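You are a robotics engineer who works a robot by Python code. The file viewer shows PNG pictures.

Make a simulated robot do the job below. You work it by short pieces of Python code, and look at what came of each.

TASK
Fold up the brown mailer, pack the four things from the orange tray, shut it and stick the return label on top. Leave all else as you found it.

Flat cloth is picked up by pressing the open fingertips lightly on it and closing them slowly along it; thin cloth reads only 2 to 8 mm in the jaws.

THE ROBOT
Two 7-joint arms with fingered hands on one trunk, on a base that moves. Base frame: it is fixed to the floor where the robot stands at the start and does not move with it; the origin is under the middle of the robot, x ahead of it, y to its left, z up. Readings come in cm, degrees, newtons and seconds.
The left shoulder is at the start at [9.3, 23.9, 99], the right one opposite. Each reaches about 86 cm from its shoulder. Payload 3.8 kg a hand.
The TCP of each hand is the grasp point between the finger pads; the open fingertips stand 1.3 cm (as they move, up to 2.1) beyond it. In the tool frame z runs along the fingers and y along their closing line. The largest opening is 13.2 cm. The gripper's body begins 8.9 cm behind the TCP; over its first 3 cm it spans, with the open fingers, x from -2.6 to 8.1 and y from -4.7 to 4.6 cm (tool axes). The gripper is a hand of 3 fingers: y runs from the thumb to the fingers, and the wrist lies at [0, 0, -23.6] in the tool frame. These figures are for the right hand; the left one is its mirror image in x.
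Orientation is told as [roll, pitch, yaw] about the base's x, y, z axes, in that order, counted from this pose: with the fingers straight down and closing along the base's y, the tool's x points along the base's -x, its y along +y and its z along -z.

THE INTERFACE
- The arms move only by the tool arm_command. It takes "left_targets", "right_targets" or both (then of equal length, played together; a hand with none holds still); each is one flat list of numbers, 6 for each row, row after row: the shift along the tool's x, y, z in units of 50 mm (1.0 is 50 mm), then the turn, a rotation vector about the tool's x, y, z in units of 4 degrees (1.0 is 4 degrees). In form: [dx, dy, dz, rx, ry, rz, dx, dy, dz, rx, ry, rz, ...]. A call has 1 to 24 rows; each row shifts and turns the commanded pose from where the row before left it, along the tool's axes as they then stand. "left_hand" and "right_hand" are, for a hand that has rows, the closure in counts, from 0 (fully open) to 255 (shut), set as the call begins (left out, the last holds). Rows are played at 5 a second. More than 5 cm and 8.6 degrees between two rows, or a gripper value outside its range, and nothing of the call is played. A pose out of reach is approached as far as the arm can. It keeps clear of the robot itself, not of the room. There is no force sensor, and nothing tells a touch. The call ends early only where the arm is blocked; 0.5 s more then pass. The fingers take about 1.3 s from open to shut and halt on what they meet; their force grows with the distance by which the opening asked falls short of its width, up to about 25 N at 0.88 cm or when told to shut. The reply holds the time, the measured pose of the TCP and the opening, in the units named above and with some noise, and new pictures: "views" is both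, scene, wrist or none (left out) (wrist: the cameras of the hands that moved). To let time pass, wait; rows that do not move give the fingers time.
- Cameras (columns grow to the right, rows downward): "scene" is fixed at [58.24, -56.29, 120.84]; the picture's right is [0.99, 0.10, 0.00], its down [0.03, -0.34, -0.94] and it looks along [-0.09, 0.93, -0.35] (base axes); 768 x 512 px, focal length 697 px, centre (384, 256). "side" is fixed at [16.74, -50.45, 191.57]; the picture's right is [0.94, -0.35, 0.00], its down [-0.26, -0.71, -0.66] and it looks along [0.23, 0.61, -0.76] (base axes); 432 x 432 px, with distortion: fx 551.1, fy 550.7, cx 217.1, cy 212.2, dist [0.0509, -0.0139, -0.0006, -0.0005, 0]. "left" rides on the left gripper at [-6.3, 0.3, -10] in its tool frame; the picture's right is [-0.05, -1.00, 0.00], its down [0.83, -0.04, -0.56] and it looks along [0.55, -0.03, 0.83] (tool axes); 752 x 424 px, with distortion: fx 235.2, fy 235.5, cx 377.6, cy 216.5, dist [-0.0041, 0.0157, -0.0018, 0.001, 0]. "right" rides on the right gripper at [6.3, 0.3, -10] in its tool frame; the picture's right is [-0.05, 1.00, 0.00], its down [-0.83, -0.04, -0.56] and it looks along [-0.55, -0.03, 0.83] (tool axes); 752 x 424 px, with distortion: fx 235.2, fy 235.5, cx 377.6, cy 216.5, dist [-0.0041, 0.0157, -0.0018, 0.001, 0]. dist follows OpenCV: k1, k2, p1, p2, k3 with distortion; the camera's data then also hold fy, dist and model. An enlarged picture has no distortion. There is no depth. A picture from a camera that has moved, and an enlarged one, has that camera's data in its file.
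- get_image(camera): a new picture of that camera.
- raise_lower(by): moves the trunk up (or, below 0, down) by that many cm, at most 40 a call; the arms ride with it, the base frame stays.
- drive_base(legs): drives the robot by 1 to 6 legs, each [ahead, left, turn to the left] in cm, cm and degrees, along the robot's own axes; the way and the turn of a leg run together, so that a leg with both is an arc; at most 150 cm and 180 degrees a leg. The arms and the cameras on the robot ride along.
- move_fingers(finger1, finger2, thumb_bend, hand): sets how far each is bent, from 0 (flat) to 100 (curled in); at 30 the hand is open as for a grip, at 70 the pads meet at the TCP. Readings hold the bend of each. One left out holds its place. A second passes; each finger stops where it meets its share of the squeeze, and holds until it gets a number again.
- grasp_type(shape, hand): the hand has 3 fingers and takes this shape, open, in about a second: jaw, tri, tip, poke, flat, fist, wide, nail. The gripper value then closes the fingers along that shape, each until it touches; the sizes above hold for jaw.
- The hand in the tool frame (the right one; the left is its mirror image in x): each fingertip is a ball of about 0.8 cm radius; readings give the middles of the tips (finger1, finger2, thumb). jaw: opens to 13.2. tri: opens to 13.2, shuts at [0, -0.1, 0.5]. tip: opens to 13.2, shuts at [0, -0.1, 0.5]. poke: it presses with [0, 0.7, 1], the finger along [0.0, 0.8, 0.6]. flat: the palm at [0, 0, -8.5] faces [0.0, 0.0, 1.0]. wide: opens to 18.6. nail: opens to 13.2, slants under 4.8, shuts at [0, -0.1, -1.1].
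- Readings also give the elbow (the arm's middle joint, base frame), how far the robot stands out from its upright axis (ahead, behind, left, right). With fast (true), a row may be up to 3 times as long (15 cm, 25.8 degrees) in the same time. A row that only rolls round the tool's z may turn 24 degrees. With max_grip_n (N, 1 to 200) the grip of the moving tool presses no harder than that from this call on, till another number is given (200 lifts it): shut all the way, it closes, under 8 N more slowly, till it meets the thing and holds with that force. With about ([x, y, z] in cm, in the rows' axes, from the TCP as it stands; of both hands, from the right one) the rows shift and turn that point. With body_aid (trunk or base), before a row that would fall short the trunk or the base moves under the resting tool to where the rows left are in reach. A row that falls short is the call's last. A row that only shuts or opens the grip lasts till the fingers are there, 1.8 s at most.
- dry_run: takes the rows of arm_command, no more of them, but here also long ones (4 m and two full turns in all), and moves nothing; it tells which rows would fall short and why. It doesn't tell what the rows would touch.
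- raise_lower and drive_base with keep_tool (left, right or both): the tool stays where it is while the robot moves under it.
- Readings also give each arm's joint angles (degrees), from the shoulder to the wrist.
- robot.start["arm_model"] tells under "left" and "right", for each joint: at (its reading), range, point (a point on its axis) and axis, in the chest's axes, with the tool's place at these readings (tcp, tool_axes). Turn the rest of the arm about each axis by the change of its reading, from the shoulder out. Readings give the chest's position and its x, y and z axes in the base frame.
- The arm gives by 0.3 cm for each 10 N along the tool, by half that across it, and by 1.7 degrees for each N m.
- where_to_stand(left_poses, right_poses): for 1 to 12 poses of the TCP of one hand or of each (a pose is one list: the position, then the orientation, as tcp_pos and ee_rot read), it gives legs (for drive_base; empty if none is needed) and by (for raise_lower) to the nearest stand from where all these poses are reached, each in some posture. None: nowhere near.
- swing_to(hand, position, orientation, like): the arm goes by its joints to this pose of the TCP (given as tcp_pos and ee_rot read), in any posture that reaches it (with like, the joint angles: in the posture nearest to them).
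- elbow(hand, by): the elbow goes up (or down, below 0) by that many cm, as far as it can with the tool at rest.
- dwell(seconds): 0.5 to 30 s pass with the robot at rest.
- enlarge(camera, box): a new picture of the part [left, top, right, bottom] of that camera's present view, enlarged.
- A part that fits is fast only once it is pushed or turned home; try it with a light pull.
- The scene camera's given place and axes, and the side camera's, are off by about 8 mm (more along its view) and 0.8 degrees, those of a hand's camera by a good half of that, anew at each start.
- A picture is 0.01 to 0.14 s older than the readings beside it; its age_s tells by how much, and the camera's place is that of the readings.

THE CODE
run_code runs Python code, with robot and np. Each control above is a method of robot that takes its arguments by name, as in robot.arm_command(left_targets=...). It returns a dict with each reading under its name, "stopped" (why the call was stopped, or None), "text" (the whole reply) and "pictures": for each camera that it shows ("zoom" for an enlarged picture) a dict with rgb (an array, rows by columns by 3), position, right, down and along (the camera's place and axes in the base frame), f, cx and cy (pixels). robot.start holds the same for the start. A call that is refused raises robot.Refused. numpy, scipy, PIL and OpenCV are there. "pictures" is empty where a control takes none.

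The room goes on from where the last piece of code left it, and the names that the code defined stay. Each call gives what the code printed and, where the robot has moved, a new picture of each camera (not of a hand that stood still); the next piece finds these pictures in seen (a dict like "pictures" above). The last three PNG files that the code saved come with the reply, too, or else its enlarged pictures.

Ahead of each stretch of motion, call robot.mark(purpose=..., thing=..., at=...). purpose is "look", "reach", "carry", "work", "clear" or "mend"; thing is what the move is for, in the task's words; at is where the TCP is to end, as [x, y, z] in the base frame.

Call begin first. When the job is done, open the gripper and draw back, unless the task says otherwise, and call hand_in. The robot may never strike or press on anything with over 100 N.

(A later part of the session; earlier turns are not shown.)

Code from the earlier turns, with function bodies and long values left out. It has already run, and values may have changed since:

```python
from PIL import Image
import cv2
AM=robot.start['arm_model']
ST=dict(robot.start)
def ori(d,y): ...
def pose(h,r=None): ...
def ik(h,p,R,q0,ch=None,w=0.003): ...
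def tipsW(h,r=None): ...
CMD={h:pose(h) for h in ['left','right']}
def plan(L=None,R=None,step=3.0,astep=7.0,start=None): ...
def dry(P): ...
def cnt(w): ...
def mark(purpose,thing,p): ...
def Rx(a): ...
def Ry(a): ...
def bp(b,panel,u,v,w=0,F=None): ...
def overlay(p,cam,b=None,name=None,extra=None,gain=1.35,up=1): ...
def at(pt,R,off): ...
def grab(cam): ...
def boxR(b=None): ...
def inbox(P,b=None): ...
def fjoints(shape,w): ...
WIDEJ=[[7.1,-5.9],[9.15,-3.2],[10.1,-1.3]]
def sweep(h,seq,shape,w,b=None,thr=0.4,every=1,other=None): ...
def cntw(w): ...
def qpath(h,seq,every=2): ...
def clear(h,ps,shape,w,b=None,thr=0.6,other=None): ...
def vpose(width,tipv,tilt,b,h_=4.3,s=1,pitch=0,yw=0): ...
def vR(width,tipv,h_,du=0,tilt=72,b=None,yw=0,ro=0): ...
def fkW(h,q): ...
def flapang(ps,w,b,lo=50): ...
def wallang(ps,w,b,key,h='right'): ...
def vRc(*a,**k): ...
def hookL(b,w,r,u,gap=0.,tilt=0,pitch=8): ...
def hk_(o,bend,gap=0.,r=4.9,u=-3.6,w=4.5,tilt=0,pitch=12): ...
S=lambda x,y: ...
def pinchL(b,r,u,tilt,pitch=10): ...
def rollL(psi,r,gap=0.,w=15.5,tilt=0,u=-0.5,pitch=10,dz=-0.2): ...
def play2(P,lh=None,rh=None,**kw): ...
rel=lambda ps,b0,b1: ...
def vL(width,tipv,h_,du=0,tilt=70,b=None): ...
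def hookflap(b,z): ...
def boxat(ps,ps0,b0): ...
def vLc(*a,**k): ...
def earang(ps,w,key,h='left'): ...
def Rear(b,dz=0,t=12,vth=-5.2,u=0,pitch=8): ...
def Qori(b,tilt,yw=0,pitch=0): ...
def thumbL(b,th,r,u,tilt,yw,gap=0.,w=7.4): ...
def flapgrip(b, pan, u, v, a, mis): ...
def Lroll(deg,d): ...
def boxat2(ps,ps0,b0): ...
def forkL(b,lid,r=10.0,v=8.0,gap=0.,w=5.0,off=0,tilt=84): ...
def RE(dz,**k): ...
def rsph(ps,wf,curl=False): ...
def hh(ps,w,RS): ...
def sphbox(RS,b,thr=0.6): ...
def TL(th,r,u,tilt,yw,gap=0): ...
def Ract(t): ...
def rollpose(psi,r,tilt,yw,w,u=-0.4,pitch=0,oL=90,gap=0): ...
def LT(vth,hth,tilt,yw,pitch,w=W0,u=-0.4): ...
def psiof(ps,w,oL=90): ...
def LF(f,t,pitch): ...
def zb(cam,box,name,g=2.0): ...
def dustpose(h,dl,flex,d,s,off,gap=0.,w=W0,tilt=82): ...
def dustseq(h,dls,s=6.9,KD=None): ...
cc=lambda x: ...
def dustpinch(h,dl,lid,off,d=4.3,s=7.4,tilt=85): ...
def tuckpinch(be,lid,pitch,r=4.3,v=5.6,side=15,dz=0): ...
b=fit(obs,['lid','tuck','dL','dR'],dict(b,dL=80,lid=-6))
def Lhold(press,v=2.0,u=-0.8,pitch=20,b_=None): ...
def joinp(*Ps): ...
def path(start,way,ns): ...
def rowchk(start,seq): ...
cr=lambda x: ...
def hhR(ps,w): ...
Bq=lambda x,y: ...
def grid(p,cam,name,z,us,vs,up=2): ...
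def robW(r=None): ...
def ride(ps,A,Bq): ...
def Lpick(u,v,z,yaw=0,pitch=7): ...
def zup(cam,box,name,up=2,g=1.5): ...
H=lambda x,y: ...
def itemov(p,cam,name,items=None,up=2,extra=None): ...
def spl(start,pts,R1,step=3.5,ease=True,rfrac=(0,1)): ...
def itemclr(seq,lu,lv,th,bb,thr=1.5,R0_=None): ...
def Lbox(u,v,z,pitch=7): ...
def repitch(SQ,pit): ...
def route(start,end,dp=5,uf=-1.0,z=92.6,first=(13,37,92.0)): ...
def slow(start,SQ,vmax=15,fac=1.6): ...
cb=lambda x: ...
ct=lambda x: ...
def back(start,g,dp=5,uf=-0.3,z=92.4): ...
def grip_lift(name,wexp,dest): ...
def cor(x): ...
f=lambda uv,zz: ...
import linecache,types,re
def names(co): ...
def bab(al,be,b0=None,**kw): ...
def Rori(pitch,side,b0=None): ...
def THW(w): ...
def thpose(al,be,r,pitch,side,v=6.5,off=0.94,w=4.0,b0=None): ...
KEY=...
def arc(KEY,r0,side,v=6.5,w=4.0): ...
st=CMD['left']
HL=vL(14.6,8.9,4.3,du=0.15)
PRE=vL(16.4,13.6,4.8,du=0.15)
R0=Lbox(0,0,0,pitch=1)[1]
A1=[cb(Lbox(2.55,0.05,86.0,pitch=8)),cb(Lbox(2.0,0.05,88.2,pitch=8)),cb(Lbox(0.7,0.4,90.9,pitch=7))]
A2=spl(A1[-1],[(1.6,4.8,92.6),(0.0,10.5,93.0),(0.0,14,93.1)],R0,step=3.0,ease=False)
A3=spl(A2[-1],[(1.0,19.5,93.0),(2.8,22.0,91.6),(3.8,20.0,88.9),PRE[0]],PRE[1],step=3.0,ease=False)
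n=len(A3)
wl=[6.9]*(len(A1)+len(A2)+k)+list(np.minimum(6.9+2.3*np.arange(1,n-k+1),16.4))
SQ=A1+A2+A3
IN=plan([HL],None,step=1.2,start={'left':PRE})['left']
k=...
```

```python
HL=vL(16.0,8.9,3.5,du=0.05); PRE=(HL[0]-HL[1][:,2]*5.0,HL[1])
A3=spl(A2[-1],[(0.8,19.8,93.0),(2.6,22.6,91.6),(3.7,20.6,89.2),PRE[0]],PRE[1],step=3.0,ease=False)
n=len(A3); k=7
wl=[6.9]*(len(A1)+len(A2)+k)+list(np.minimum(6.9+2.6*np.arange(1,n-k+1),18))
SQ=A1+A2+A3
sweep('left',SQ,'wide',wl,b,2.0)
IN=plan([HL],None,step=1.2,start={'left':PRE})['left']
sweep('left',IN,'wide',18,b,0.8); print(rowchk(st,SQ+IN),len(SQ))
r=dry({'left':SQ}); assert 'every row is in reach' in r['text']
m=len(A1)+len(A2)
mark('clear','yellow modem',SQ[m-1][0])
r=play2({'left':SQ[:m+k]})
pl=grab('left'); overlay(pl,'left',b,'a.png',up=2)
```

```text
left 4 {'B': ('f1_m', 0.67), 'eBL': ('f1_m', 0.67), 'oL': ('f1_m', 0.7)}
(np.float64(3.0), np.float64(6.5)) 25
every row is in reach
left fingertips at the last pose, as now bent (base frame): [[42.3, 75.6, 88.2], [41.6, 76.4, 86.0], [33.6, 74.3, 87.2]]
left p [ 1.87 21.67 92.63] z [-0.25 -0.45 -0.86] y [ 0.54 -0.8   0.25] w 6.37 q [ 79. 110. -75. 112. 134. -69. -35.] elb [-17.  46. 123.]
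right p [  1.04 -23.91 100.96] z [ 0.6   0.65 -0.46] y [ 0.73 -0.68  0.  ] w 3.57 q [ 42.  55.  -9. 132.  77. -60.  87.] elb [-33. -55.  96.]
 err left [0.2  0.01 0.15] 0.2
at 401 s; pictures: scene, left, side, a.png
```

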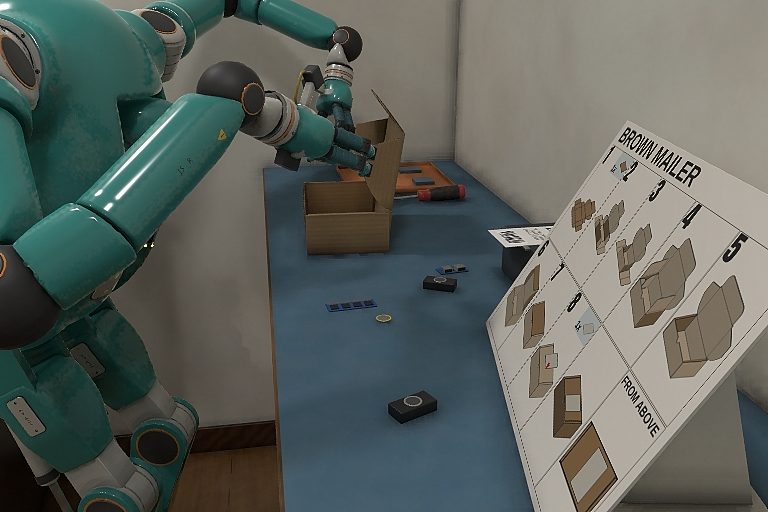

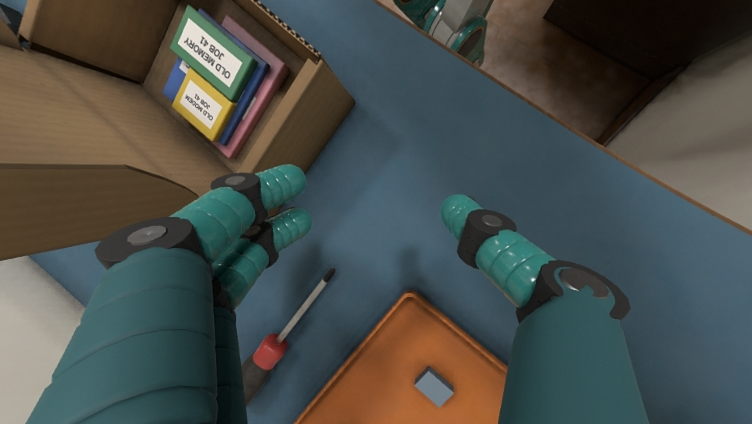

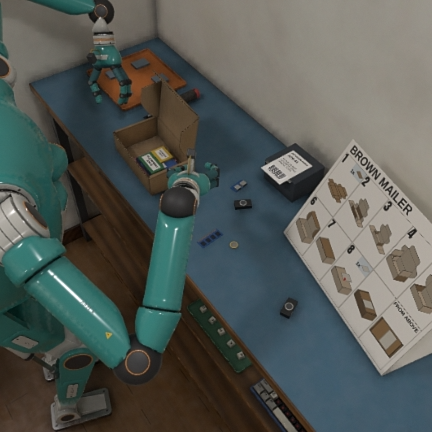

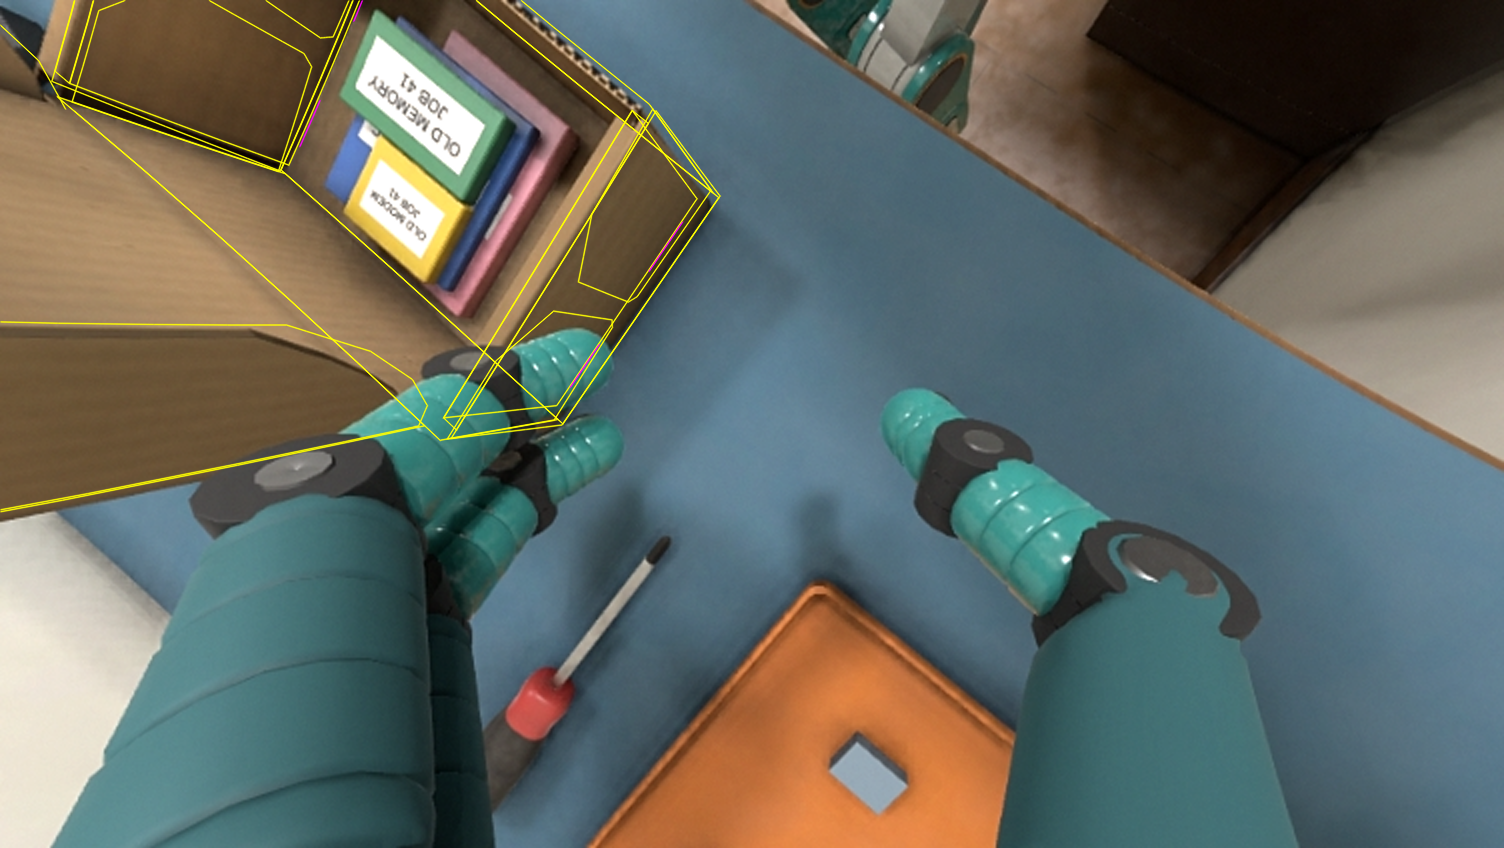

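```python
mark('reach','brown mailer',HL[0])
r=play2({'left':SQ[m+k:]},lh=cntw(18.0))
pl=grab('left'); overlay(pl,'left',b,'a.png',up=2,extra=tipsW('left'))
pr=grab('right'); overlay(pr,'right',b,'b.png',up=2,extra=tipsW('left'))
print(inbox(tipsW('left')).round(2))
```

```text
left p [ 3.54 14.45 87.25] z [-0.03 -0.94 -0.34] y [ 1.   -0.04  0.  ] w 18.03 q [ 11.  87. -21. 102. 163. -54. -20.] elb [-19.  49. 110.]
right p [  1.15 -23.82 100.91] z [ 0.6   0.65 -0.46] y [ 0.73 -0.68  0.  ] w 3.57 q [ 41.  55. -10. 132.  77. -59.  87.] elb [-33. -55.  97.]
 err left [-0.19 -0.13 -0.01] 0.1
[[  9.78  13.63   6.58]
 [  9.7   14.42   4.32]
 [-10.06  14.23   5.48]]
at 404 s; pictures: scene, left, side, a.png, b.png
```

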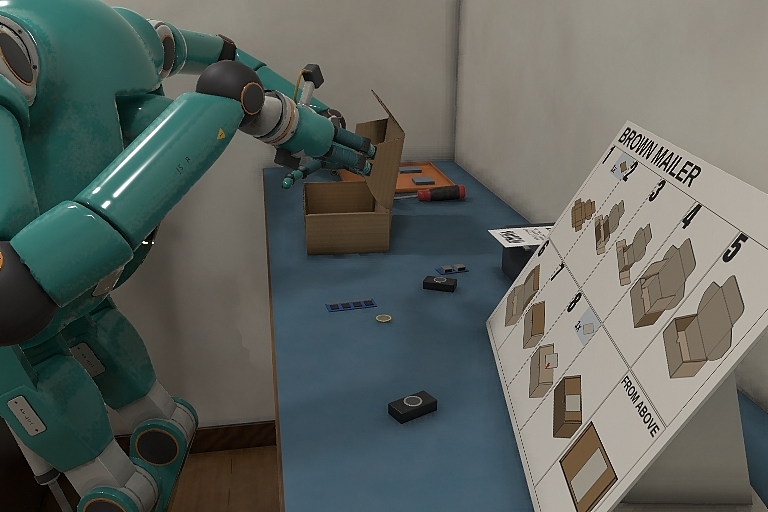

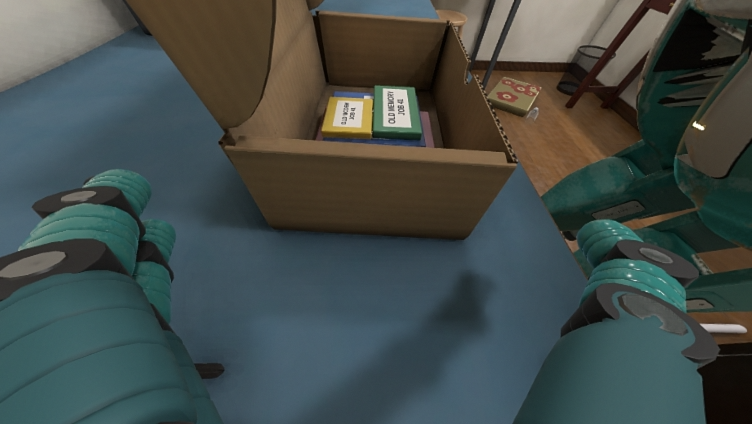

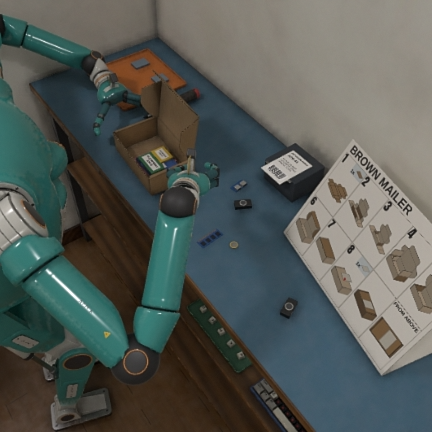

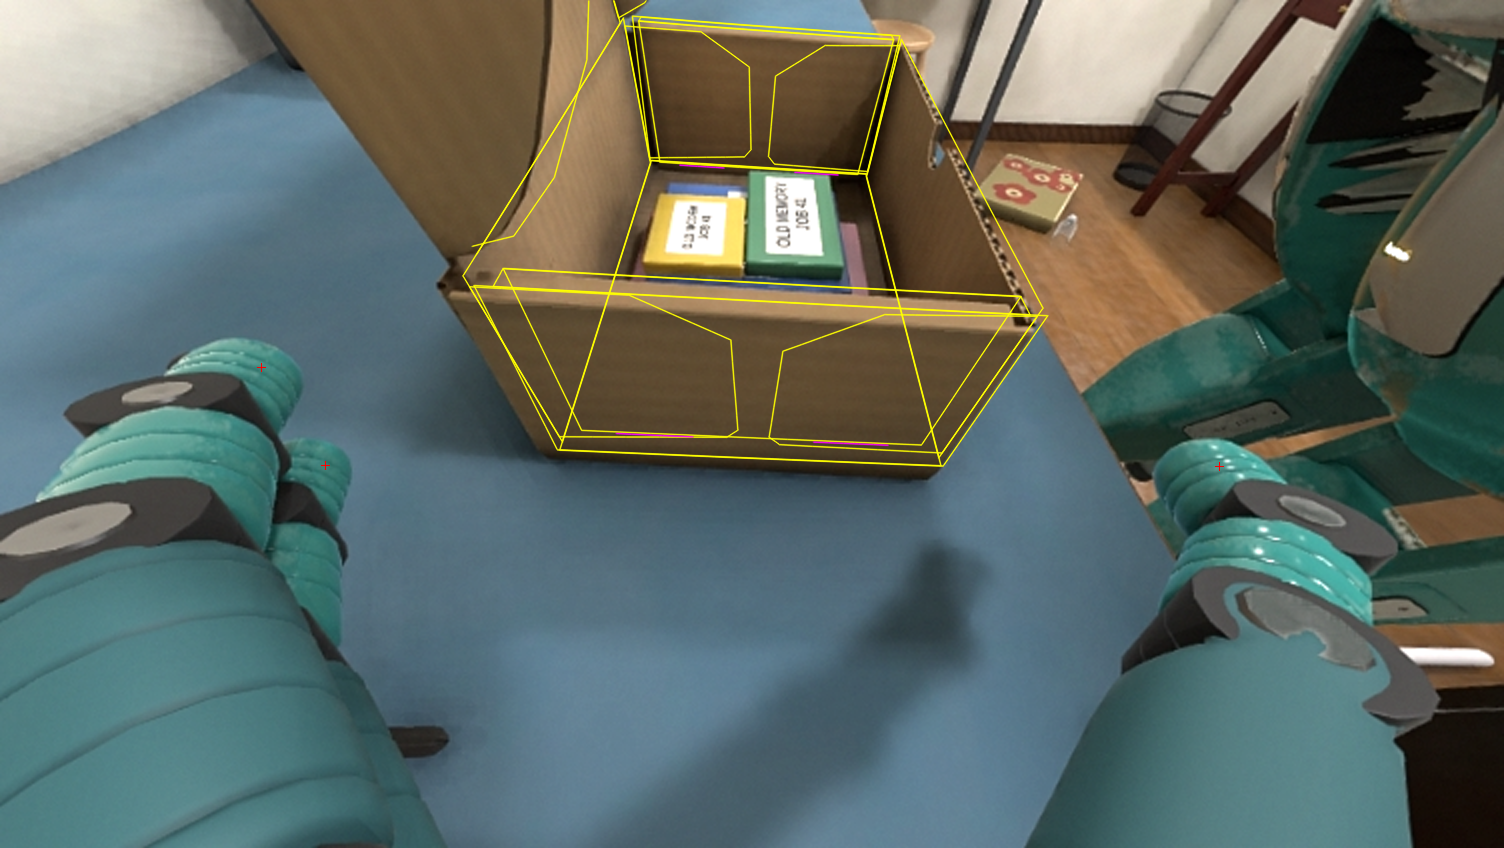

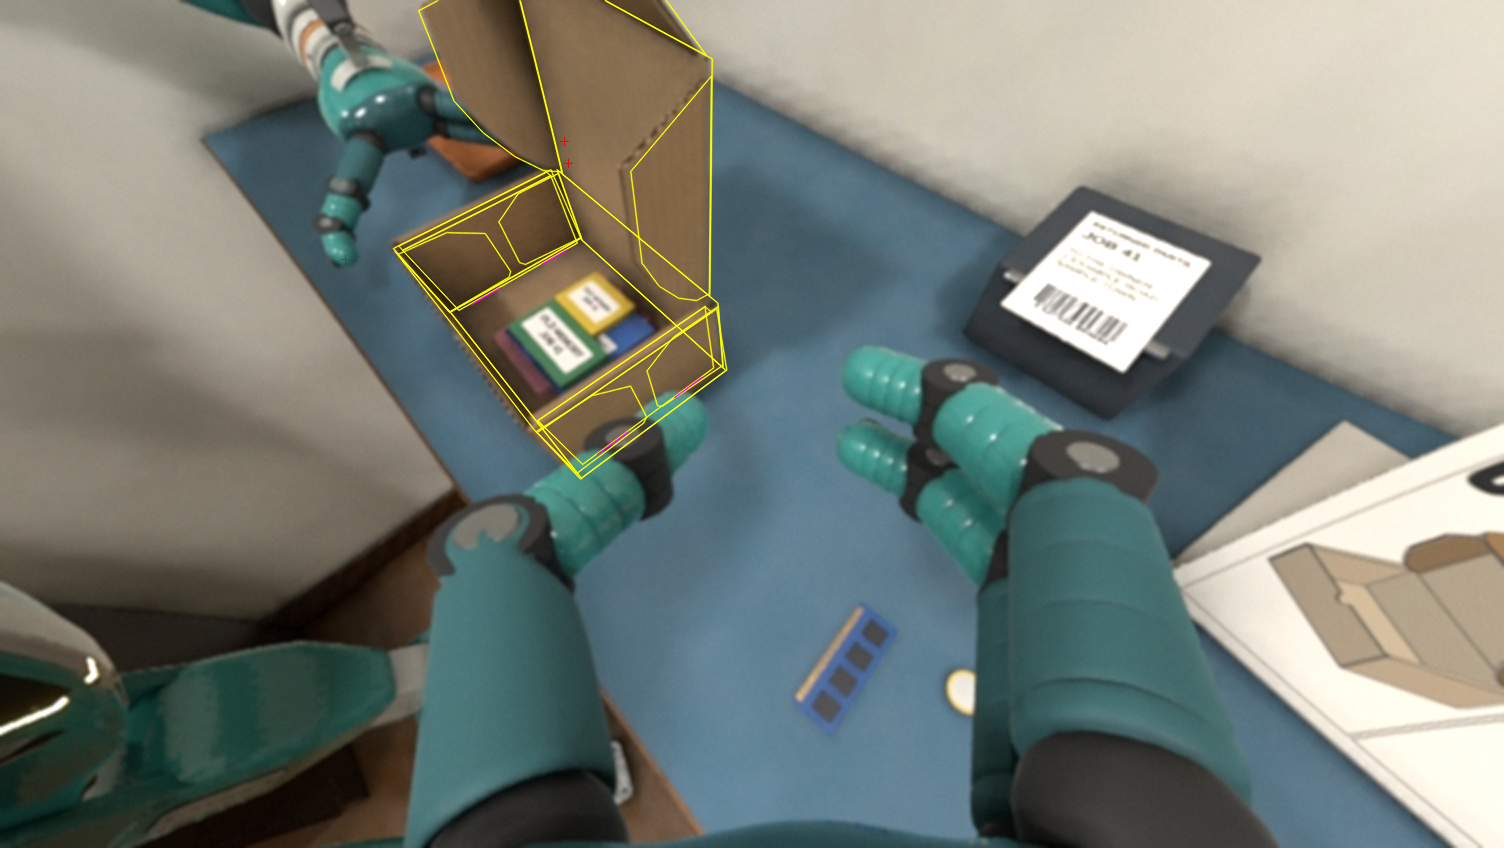

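```python
HLc=(HL[0]+[0.25,0.1,0.0],HL[1])
P=plan([HLc],None,step=1.3)
r=play2(P,quiet=True); print(inbox(tipsW('left')).round(2).tolist())
mark('work','brown mailer',HLc[0])
r=play2({'left':[HLc]},lh=255,max_grip_n=6); print(inbox(tipsW('left')).round(2).tolist())
pl=grab('left'); overlay(pl,'left',b,'a.png',up=2,extra=tipsW('left'))
zs=robot.enlarge(camera='scene',box=[285,80,465,260])['pictures']['zoom']; overlay(zs,'scene',b,'b.png',up=2,gain=1.7)
```

```text
[[10.07, 9.09, 4.83], [9.99, 9.88, 2.58], [-9.77, 9.67, 3.68]]
left p [ 3.67  9.88 85.51] z [-0.03 -0.94 -0.34] y [ 1.   -0.04  0.  ] w 15.46 q [ 15.  79. -21. 105. 152. -49. -11.] elb [-19.  47. 105.]
right p [  1.1  -23.9  101.05] z [ 0.6   0.65 -0.46] y [ 0.73 -0.68  0.  ] w 3.57 q [ 42.  55.  -9. 132.  77. -60.  87.] elb [-34. -55.  97.]
 err left [-0.14 -0.1  -0.04] 0.3
[[8.76, 8.25, 4.55], [8.13, 8.77, 2.29], [-8.21, 8.73, 3.32]]
at 408 s; pictures: scene, left, side, a.png, b.png
```

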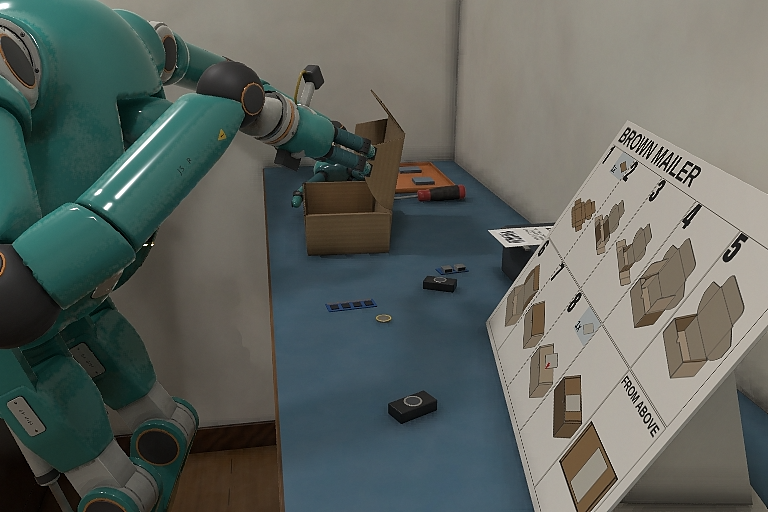

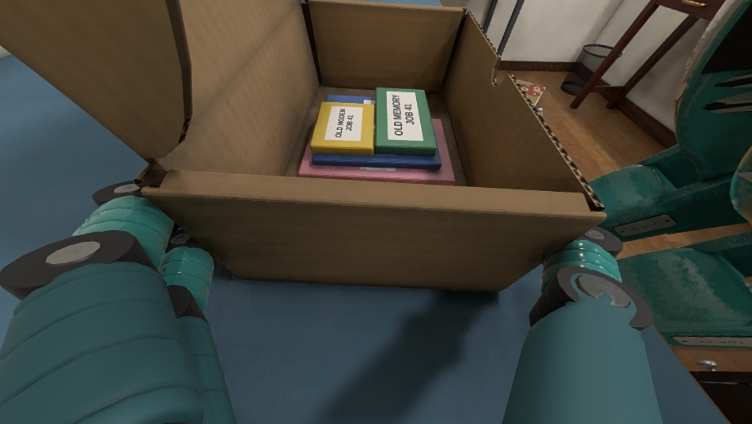

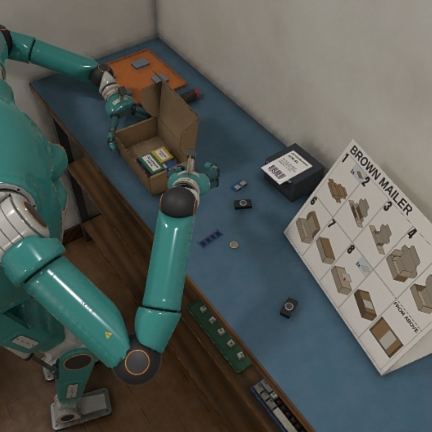

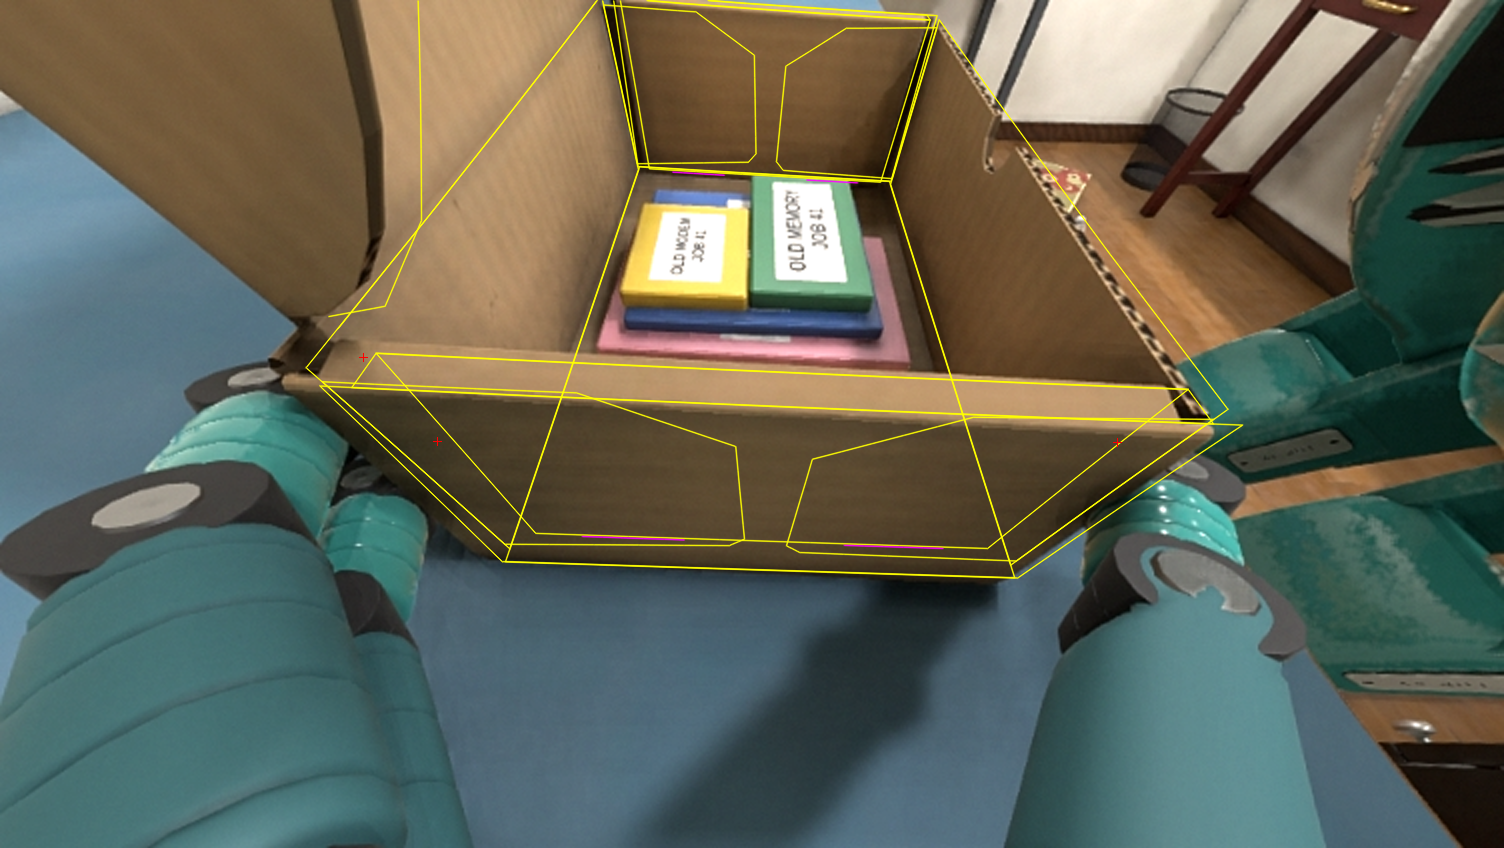

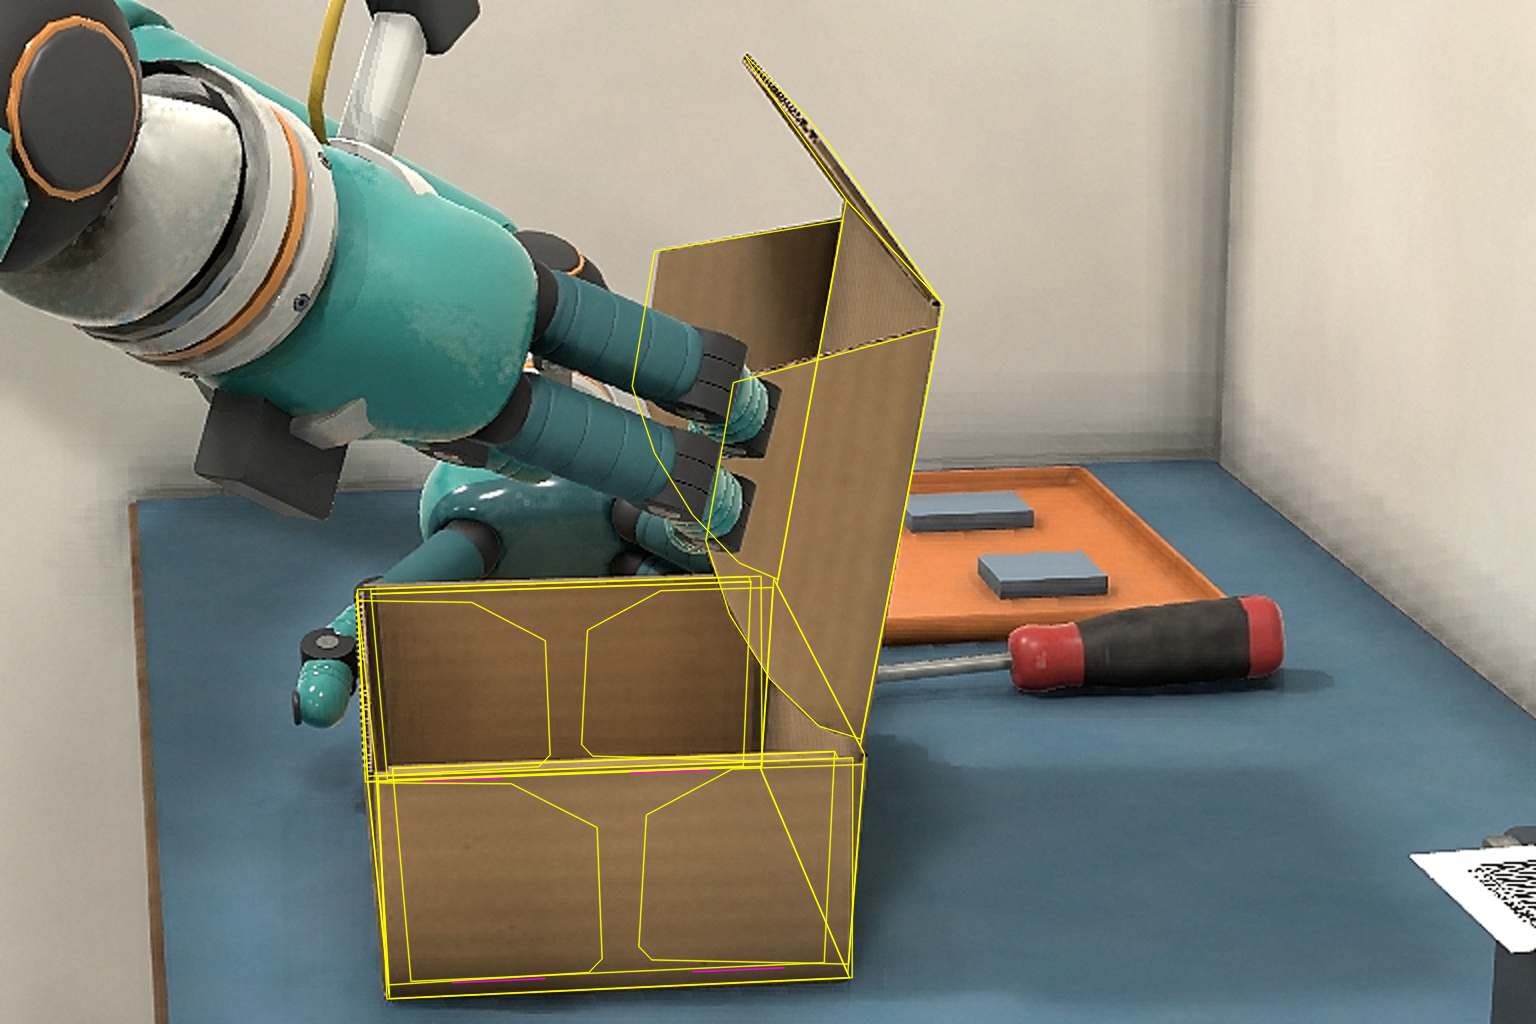

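```python
r=robot.get_image(camera='left'); print(r['text'][:700])
zs=robot.enlarge(camera='scene',box=[285,80,465,260])['pictures']['zoom']
Image.fromarray(cv2.resize(np.clip(np.asarray(zs['rgb'])*1.7,0,255).astype(np.uint8),None,fx=2,fy=2,interpolation=cv2.INTER_CUBIC)).save('b.png')
z=zup('left',[100,100,300,230],'a.png',up=2,g=1.6)
z=zup('left',[480,120,680,280],'c.png',up=2,g=1.6)
KEY=np.array([[100.3,46,4],[90,51,7],[75,57,13],[60,65,19],[48,74,24],[40,85,28],[35,96,31],[31,106,33],[26,107,34],[20,104,34]],float)
b['B']=86.5; b['lid']=180-100.3-86.5
for side in (28,):
    A=arc(KEY,5.05,side,w=5.2); q0=ST['right_joint angles']
    for (ps,bb,r_),k in zip(A,KEY):
        q0,e_,el=ik('right',ps[0],ps[1],q0)
        tip=inbox(bp(bb,'tuck',32.4,0,-0.14),b)
        print(k,round(r_,2),'tip',tip[[0,2]].round(1),q0.round(0),round(e_,2),el.round(0),clear('right',ps,'wide',5.2,bb,0.9,('left',*pose('left'),'wide',15.4)))
```

```text
taken
[100.3  46.    4. ] 5.05 tip [ 6.  24.4] [114.   0. -34.  44.  75. -92.  50.] 0.0 [ -9. -21. 116.] {'tuck': ('th_d', -0.03)}
[90. 51.  7.] 4.88 tip [ 2.5 23.6] [107.   4. -35.  64.  72. -93.  60.] 0.0 [ -9. -24. 113.] {'tuck': ('th_tip', 0.07)}
[75. 57. 13.] 4.67 tip [-2.  21.2] [100.   6. -39.  84.  67. -94.  70.] 0.0 [ -9. -27. 109.] {'tuck': ('th_tip', 0.05)}
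[60. 65. 19.] 4.43 tip [-5.4 17.5] [ 94.   8. -43.  99.  60. -93.  78.] 0.0 [ -9. -28. 106.] {'tuck': ('th_tip', 0.02)}
[48. 74. 24.] 4.21 tip [-7.1 13.8] [ 90.   9. -49. 107.  52. -92.  81.] 0.0 [-10. -29. 104.] {'tuck': ('th_tip', -0.0)}
[40. 85. 28.] 4.0 tip [-7.2 10.8] [ 87.   9. -53. 111.  46. -90.  83.] 0.0 [-11. -30. 102.] {'tuck': ('th_tip', -0.03)}
[35. 96. 31.] 3.82 tip [-6.6  8.9] [ 85.  10. -56. 113.  41. -88.  83.] 0.0 [-11. -30. 101.] {'tuck': ('th_tip', -0.05)}
[ 31. 106.  33.] 3.65 tip [-5.7  7.5] [ 84.  11. -58. 113.  38. -87.  83.] 0.0 [-11. -31. 101.] {'tuck': ('th_tip', -0.07)}
[ 26. 107.  34.] 3.58 tip [-5.6  6.4] [ 83.  11. -60. 114.  36. -86.  84.] 0.0 [-12. -31. 100.] {'tuck': ('th_tip', -0.07)}
[ 20. 104.  34.] 3.54 tip [-5.8  5.1] [ 82.  11. -62. 114.  34. -85.  84.] 0.0 [-12. -31.  99.] {'F': ('th_tip', 0.29), 'lid': ('f2_tip', 0.65), 'tuck': ('th_tip', -0.08)}
at 408 s; pictures: b.png, a.png, c.png
```

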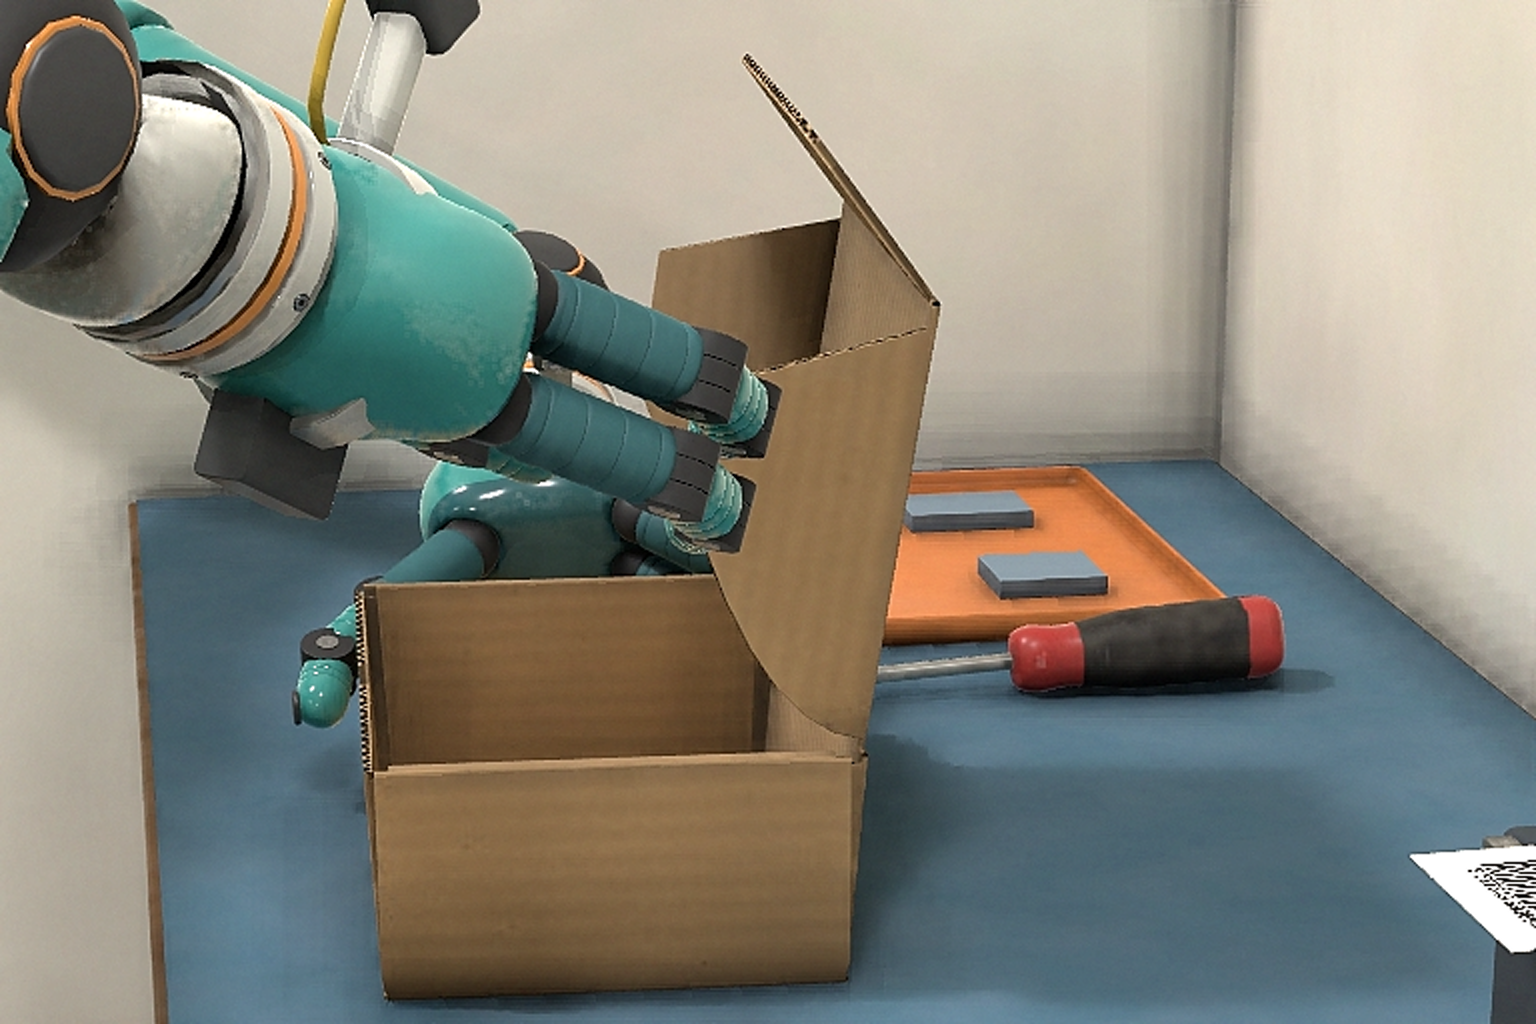

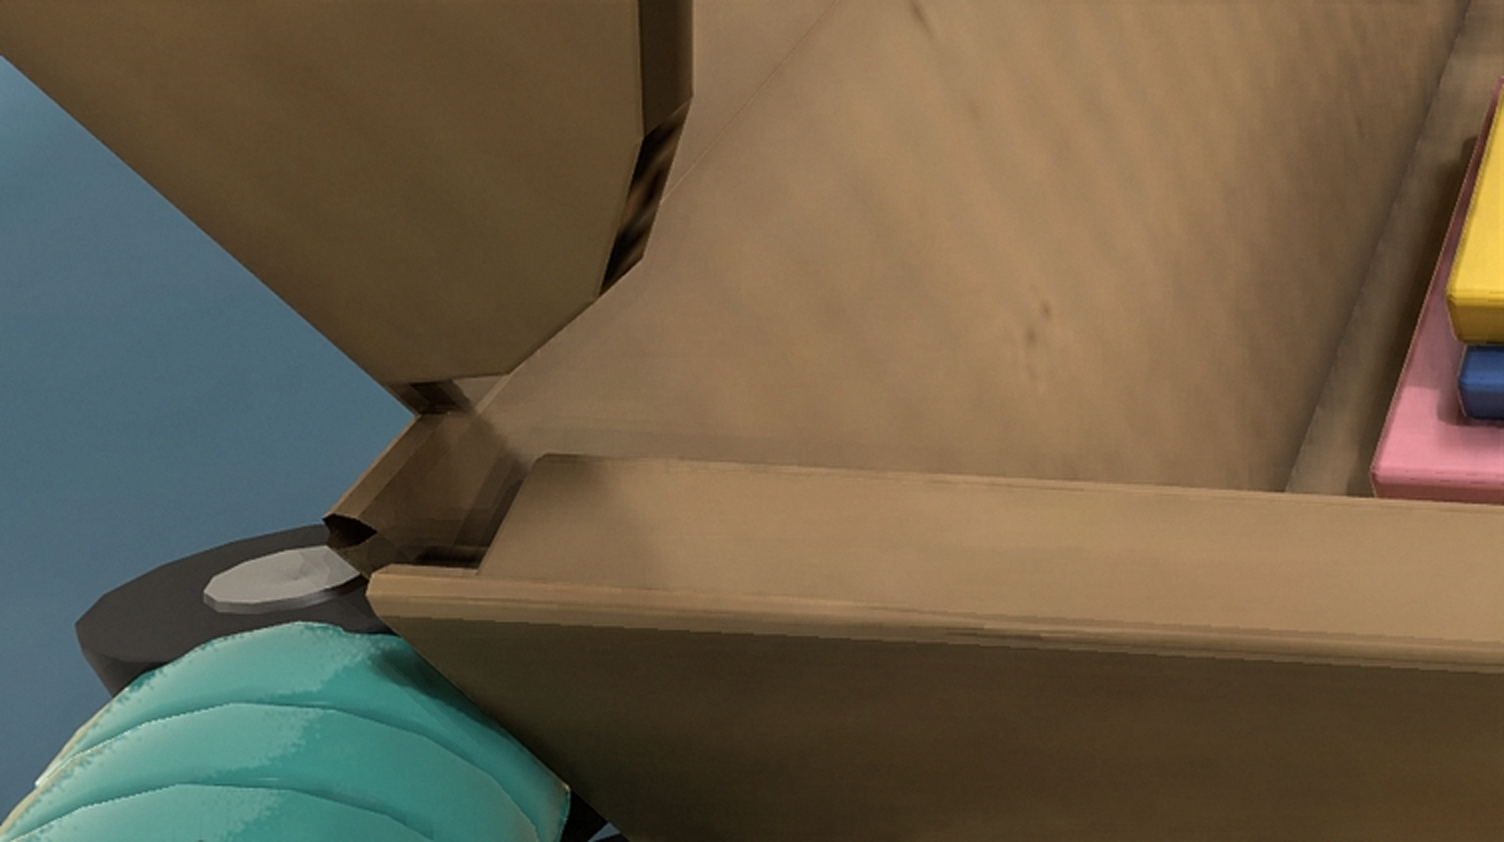

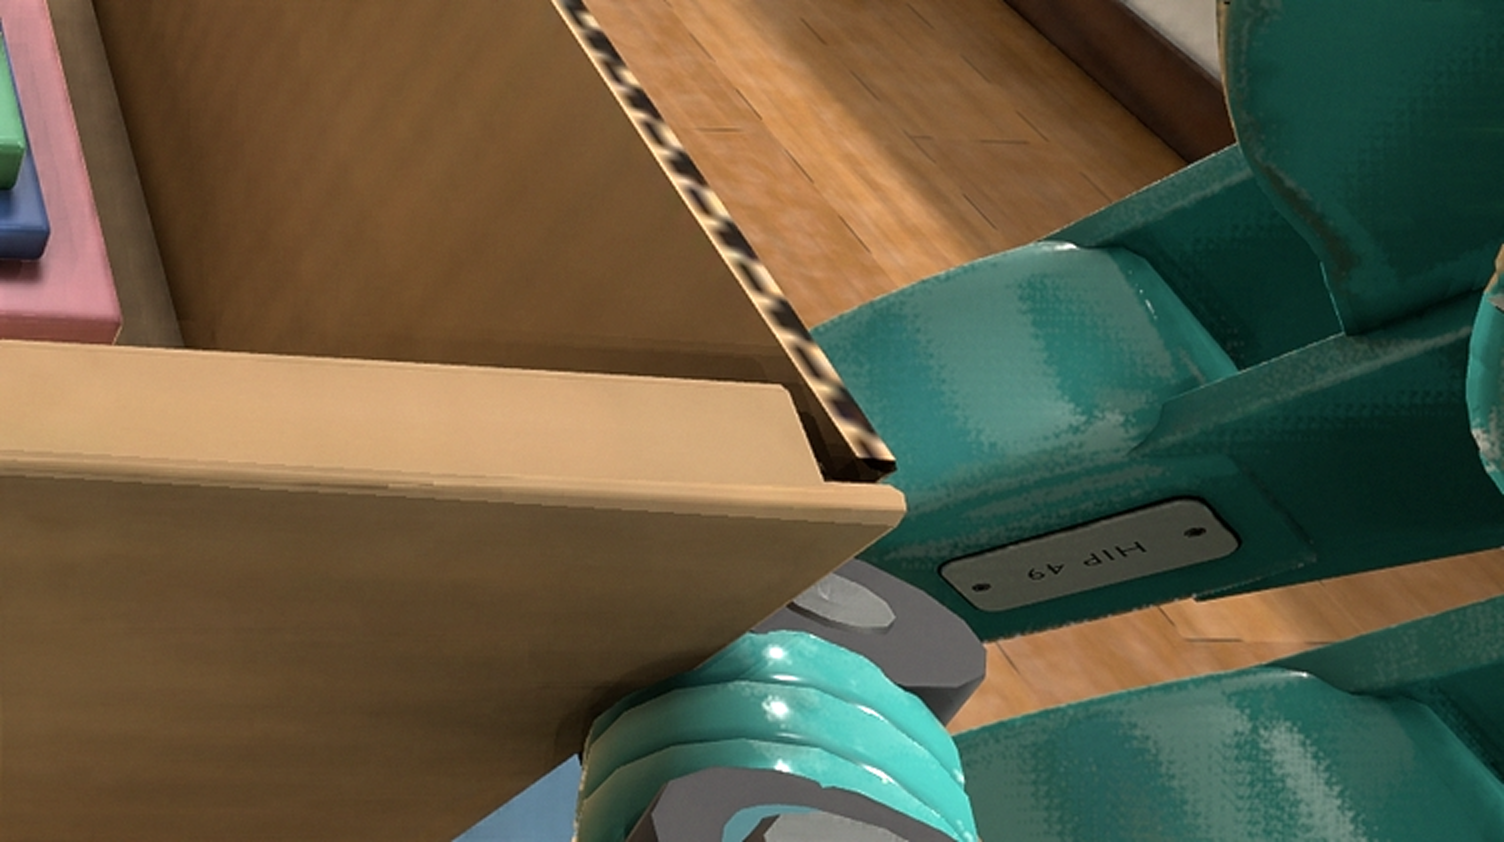

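```python
SIDE=28; WV=5.2; cR=np.array([0.2,0.15,0.0]); cr=lambda x:(x[0]+cR,x[1])
A=arc(KEY,5.05,SIDE,w=WV)
ap,_=thpose(100.3,46,5.0,4,SIDE,6.5,off=2.2,w=WV)
st=CMD['right']
SQ=spl(st,[(4.5,-20,105.2),(10.5,-11.5,108.8),(14.2,-2,109.0),cr(ap)[0]+[0.2,-2.0,0.6],cr(ap)[0]],ap[1],step=3.2,rfrac=(0,0.8))
q0=ST['right_joint angles']
for p,R in SQ:
    q0,e_,el=ik('right',p,R,q0); print(p.round(1),R[:,2].round(2),q0.round(0),round(e_,2),clear('right',(p,R),'wide',WV,b,2.5))
print(rowchk(st,SQ)); r=dry({'right':SQ})
```

```text
[  1.8 -23.1 102.1] [ 0.57  0.66 -0.49] [ 47.  55. -11. 130.  79. -63.  87.] 0.0 {}
[  3.4 -21.3 104.1] [ 0.52  0.66 -0.54] [ 58.  53. -15. 125.  81. -68.  86.] 0.0 {}
[  5.1 -19.2 105.7] [ 0.46  0.66 -0.59] [ 67.  50. -20. 119.  83. -73.  84.] 0.0 {}
[  6.9 -17.  107.1] [ 0.41  0.66 -0.64] [ 75.  46. -24. 113.  84. -77.  81.] 0.0 {}
[  8.6 -14.6 108.1] [ 0.35  0.64 -0.68] [ 82.  42. -28. 105.  86. -81.  78.] 0.0 {}
[ 10.2 -12.  108.8] [ 0.29  0.62 -0.73] [ 89.  37. -31.  97.  86. -84.  74.] 0.0 {}
[ 11.6  -9.2 108.9] [ 0.24  0.59 -0.77] [ 94.  32. -34.  88.  86. -86.  69.] 0.0 {'tuck': ('th_tip', 1.19)}
[ 12.8  -6.3 109. ] [ 0.19  0.56 -0.81] [100.  27. -37.  79.  87. -88.  64.] 0.0 {'tuck': ('th_tip', 0.87)}
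[ 13.8  -3.4 109. ] [ 0.13  0.52 -0.84] [106.  21. -40.  68.  87. -90.  58.] 0.0 {'tuck': ('th_tip', 1.38)}
[ 14.6  -0.4 109. ] [ 0.08  0.47 -0.88] [112.  14. -42.  55.  87. -92.  51.] 0.0 {'tuck': ('th_tip', 1.85)}
[ 15.3   2.7 108.7] [ 0.08  0.47 -0.88] [115.   9. -42.  46.  87. -91.  48.] 0.0 {'tuck': ('th_d', 2.07)}
[ 15.6   5.7 108.2] [ 0.08  0.47 -0.88] [119.   4. -43.  38.  86. -89.  46.] 0.0 {'tuck': ('th_d', 1.77)}
[ 15.4   7.4 107.7] [ 0.08  0.47 -0.88] [120.   1. -43.  35.  86. -87.  45.] 0.0 {'tuck': ('th_d', 1.2)}
(np.float64(3.1), np.float64(5.4))
every row is in reach
right fingertips at the last pose, as now bent (base frame): [[53.1, 73.6, 108.1], [53.6, 71.5, 106.9], [48.2, 71.3, 107.2]]
at 408 s; pictures: scene, side
```

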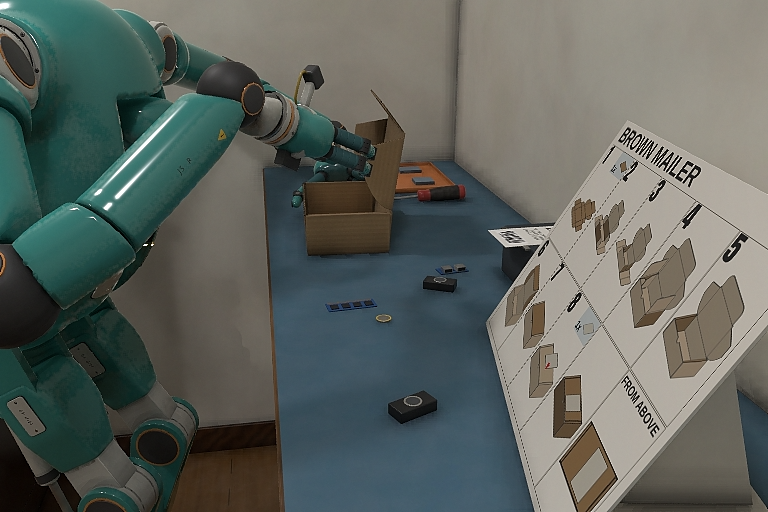

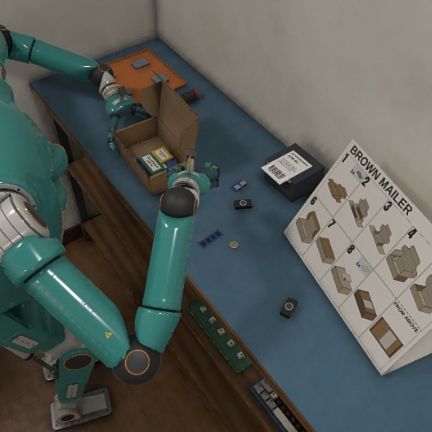

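```python
SQ=spl(st,[(4.8,-20,105.6),(11.3,-11.8,110.0),(15.0,-2.5,109.7),cr(ap)[0]+[0.3,-2.0,0.7],cr(ap)[0]],ap[1],step=3.2,rfrac=(0,0.8))
sweep('right',SQ,'wide',WV,b,2.0); r=dry({'right':SQ}); assert 'every row is in reach' in r['text']
mark('reach','lid of the brown mailer',cr(A[0][0])[0])
r=play2({'right':SQ},rh=cntw(WV))
TR=tipsW('right'); print(inbox(TR).round(2).tolist(), inbox(ap[0]+ap[1]@THW(WV)).round(2))
zs=robot.enlarge(camera='scene',box=[285,50,465,260])['pictures']['zoom']; overlay(zs,'scene',b,'b.png',up=2,gain=1.7,extra=TR)
pr=grab('right'); overlay(pr,'right',b,'a.png',up=2,extra=TR)
```

```text
right 12 {'tuck': ('th_d', 1.85)}
   right 13 {'tuck': ('th_d', 1.2)}
every row is in reach
right fingertips at the last pose, as now bent (base frame): [[53.1, 73.6, 108.1], [53.6, 71.5, 106.9], [48.2, 71.3, 107.2]]
left p [ 3.74  9.83 85.55] z [-0.03 -0.94 -0.34] y [ 1.   -0.04  0.  ] w 15.37 q [ 15.  79. -21. 105. 152. -49. -11.] elb [-19.  47. 105.]
right p [ 15.72   7.3  107.64] z [ 0.08  0.47 -0.88] y [ 1.   -0.04  0.07] w 5.11 q [120.   0. -43.  32.  86. -87.  44.] elb [-10. -20. 119.]
 err right [ 0.35 -0.07 -0.06] 0.1
[[15.67, 7.68, 25.77], [15.77, 5.55, 24.6], [8.78, 6.56, 24.88]] [ 8.29  6.5  24.77]
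at 412 s; pictures: scene, right, side, b.png, a.png
```

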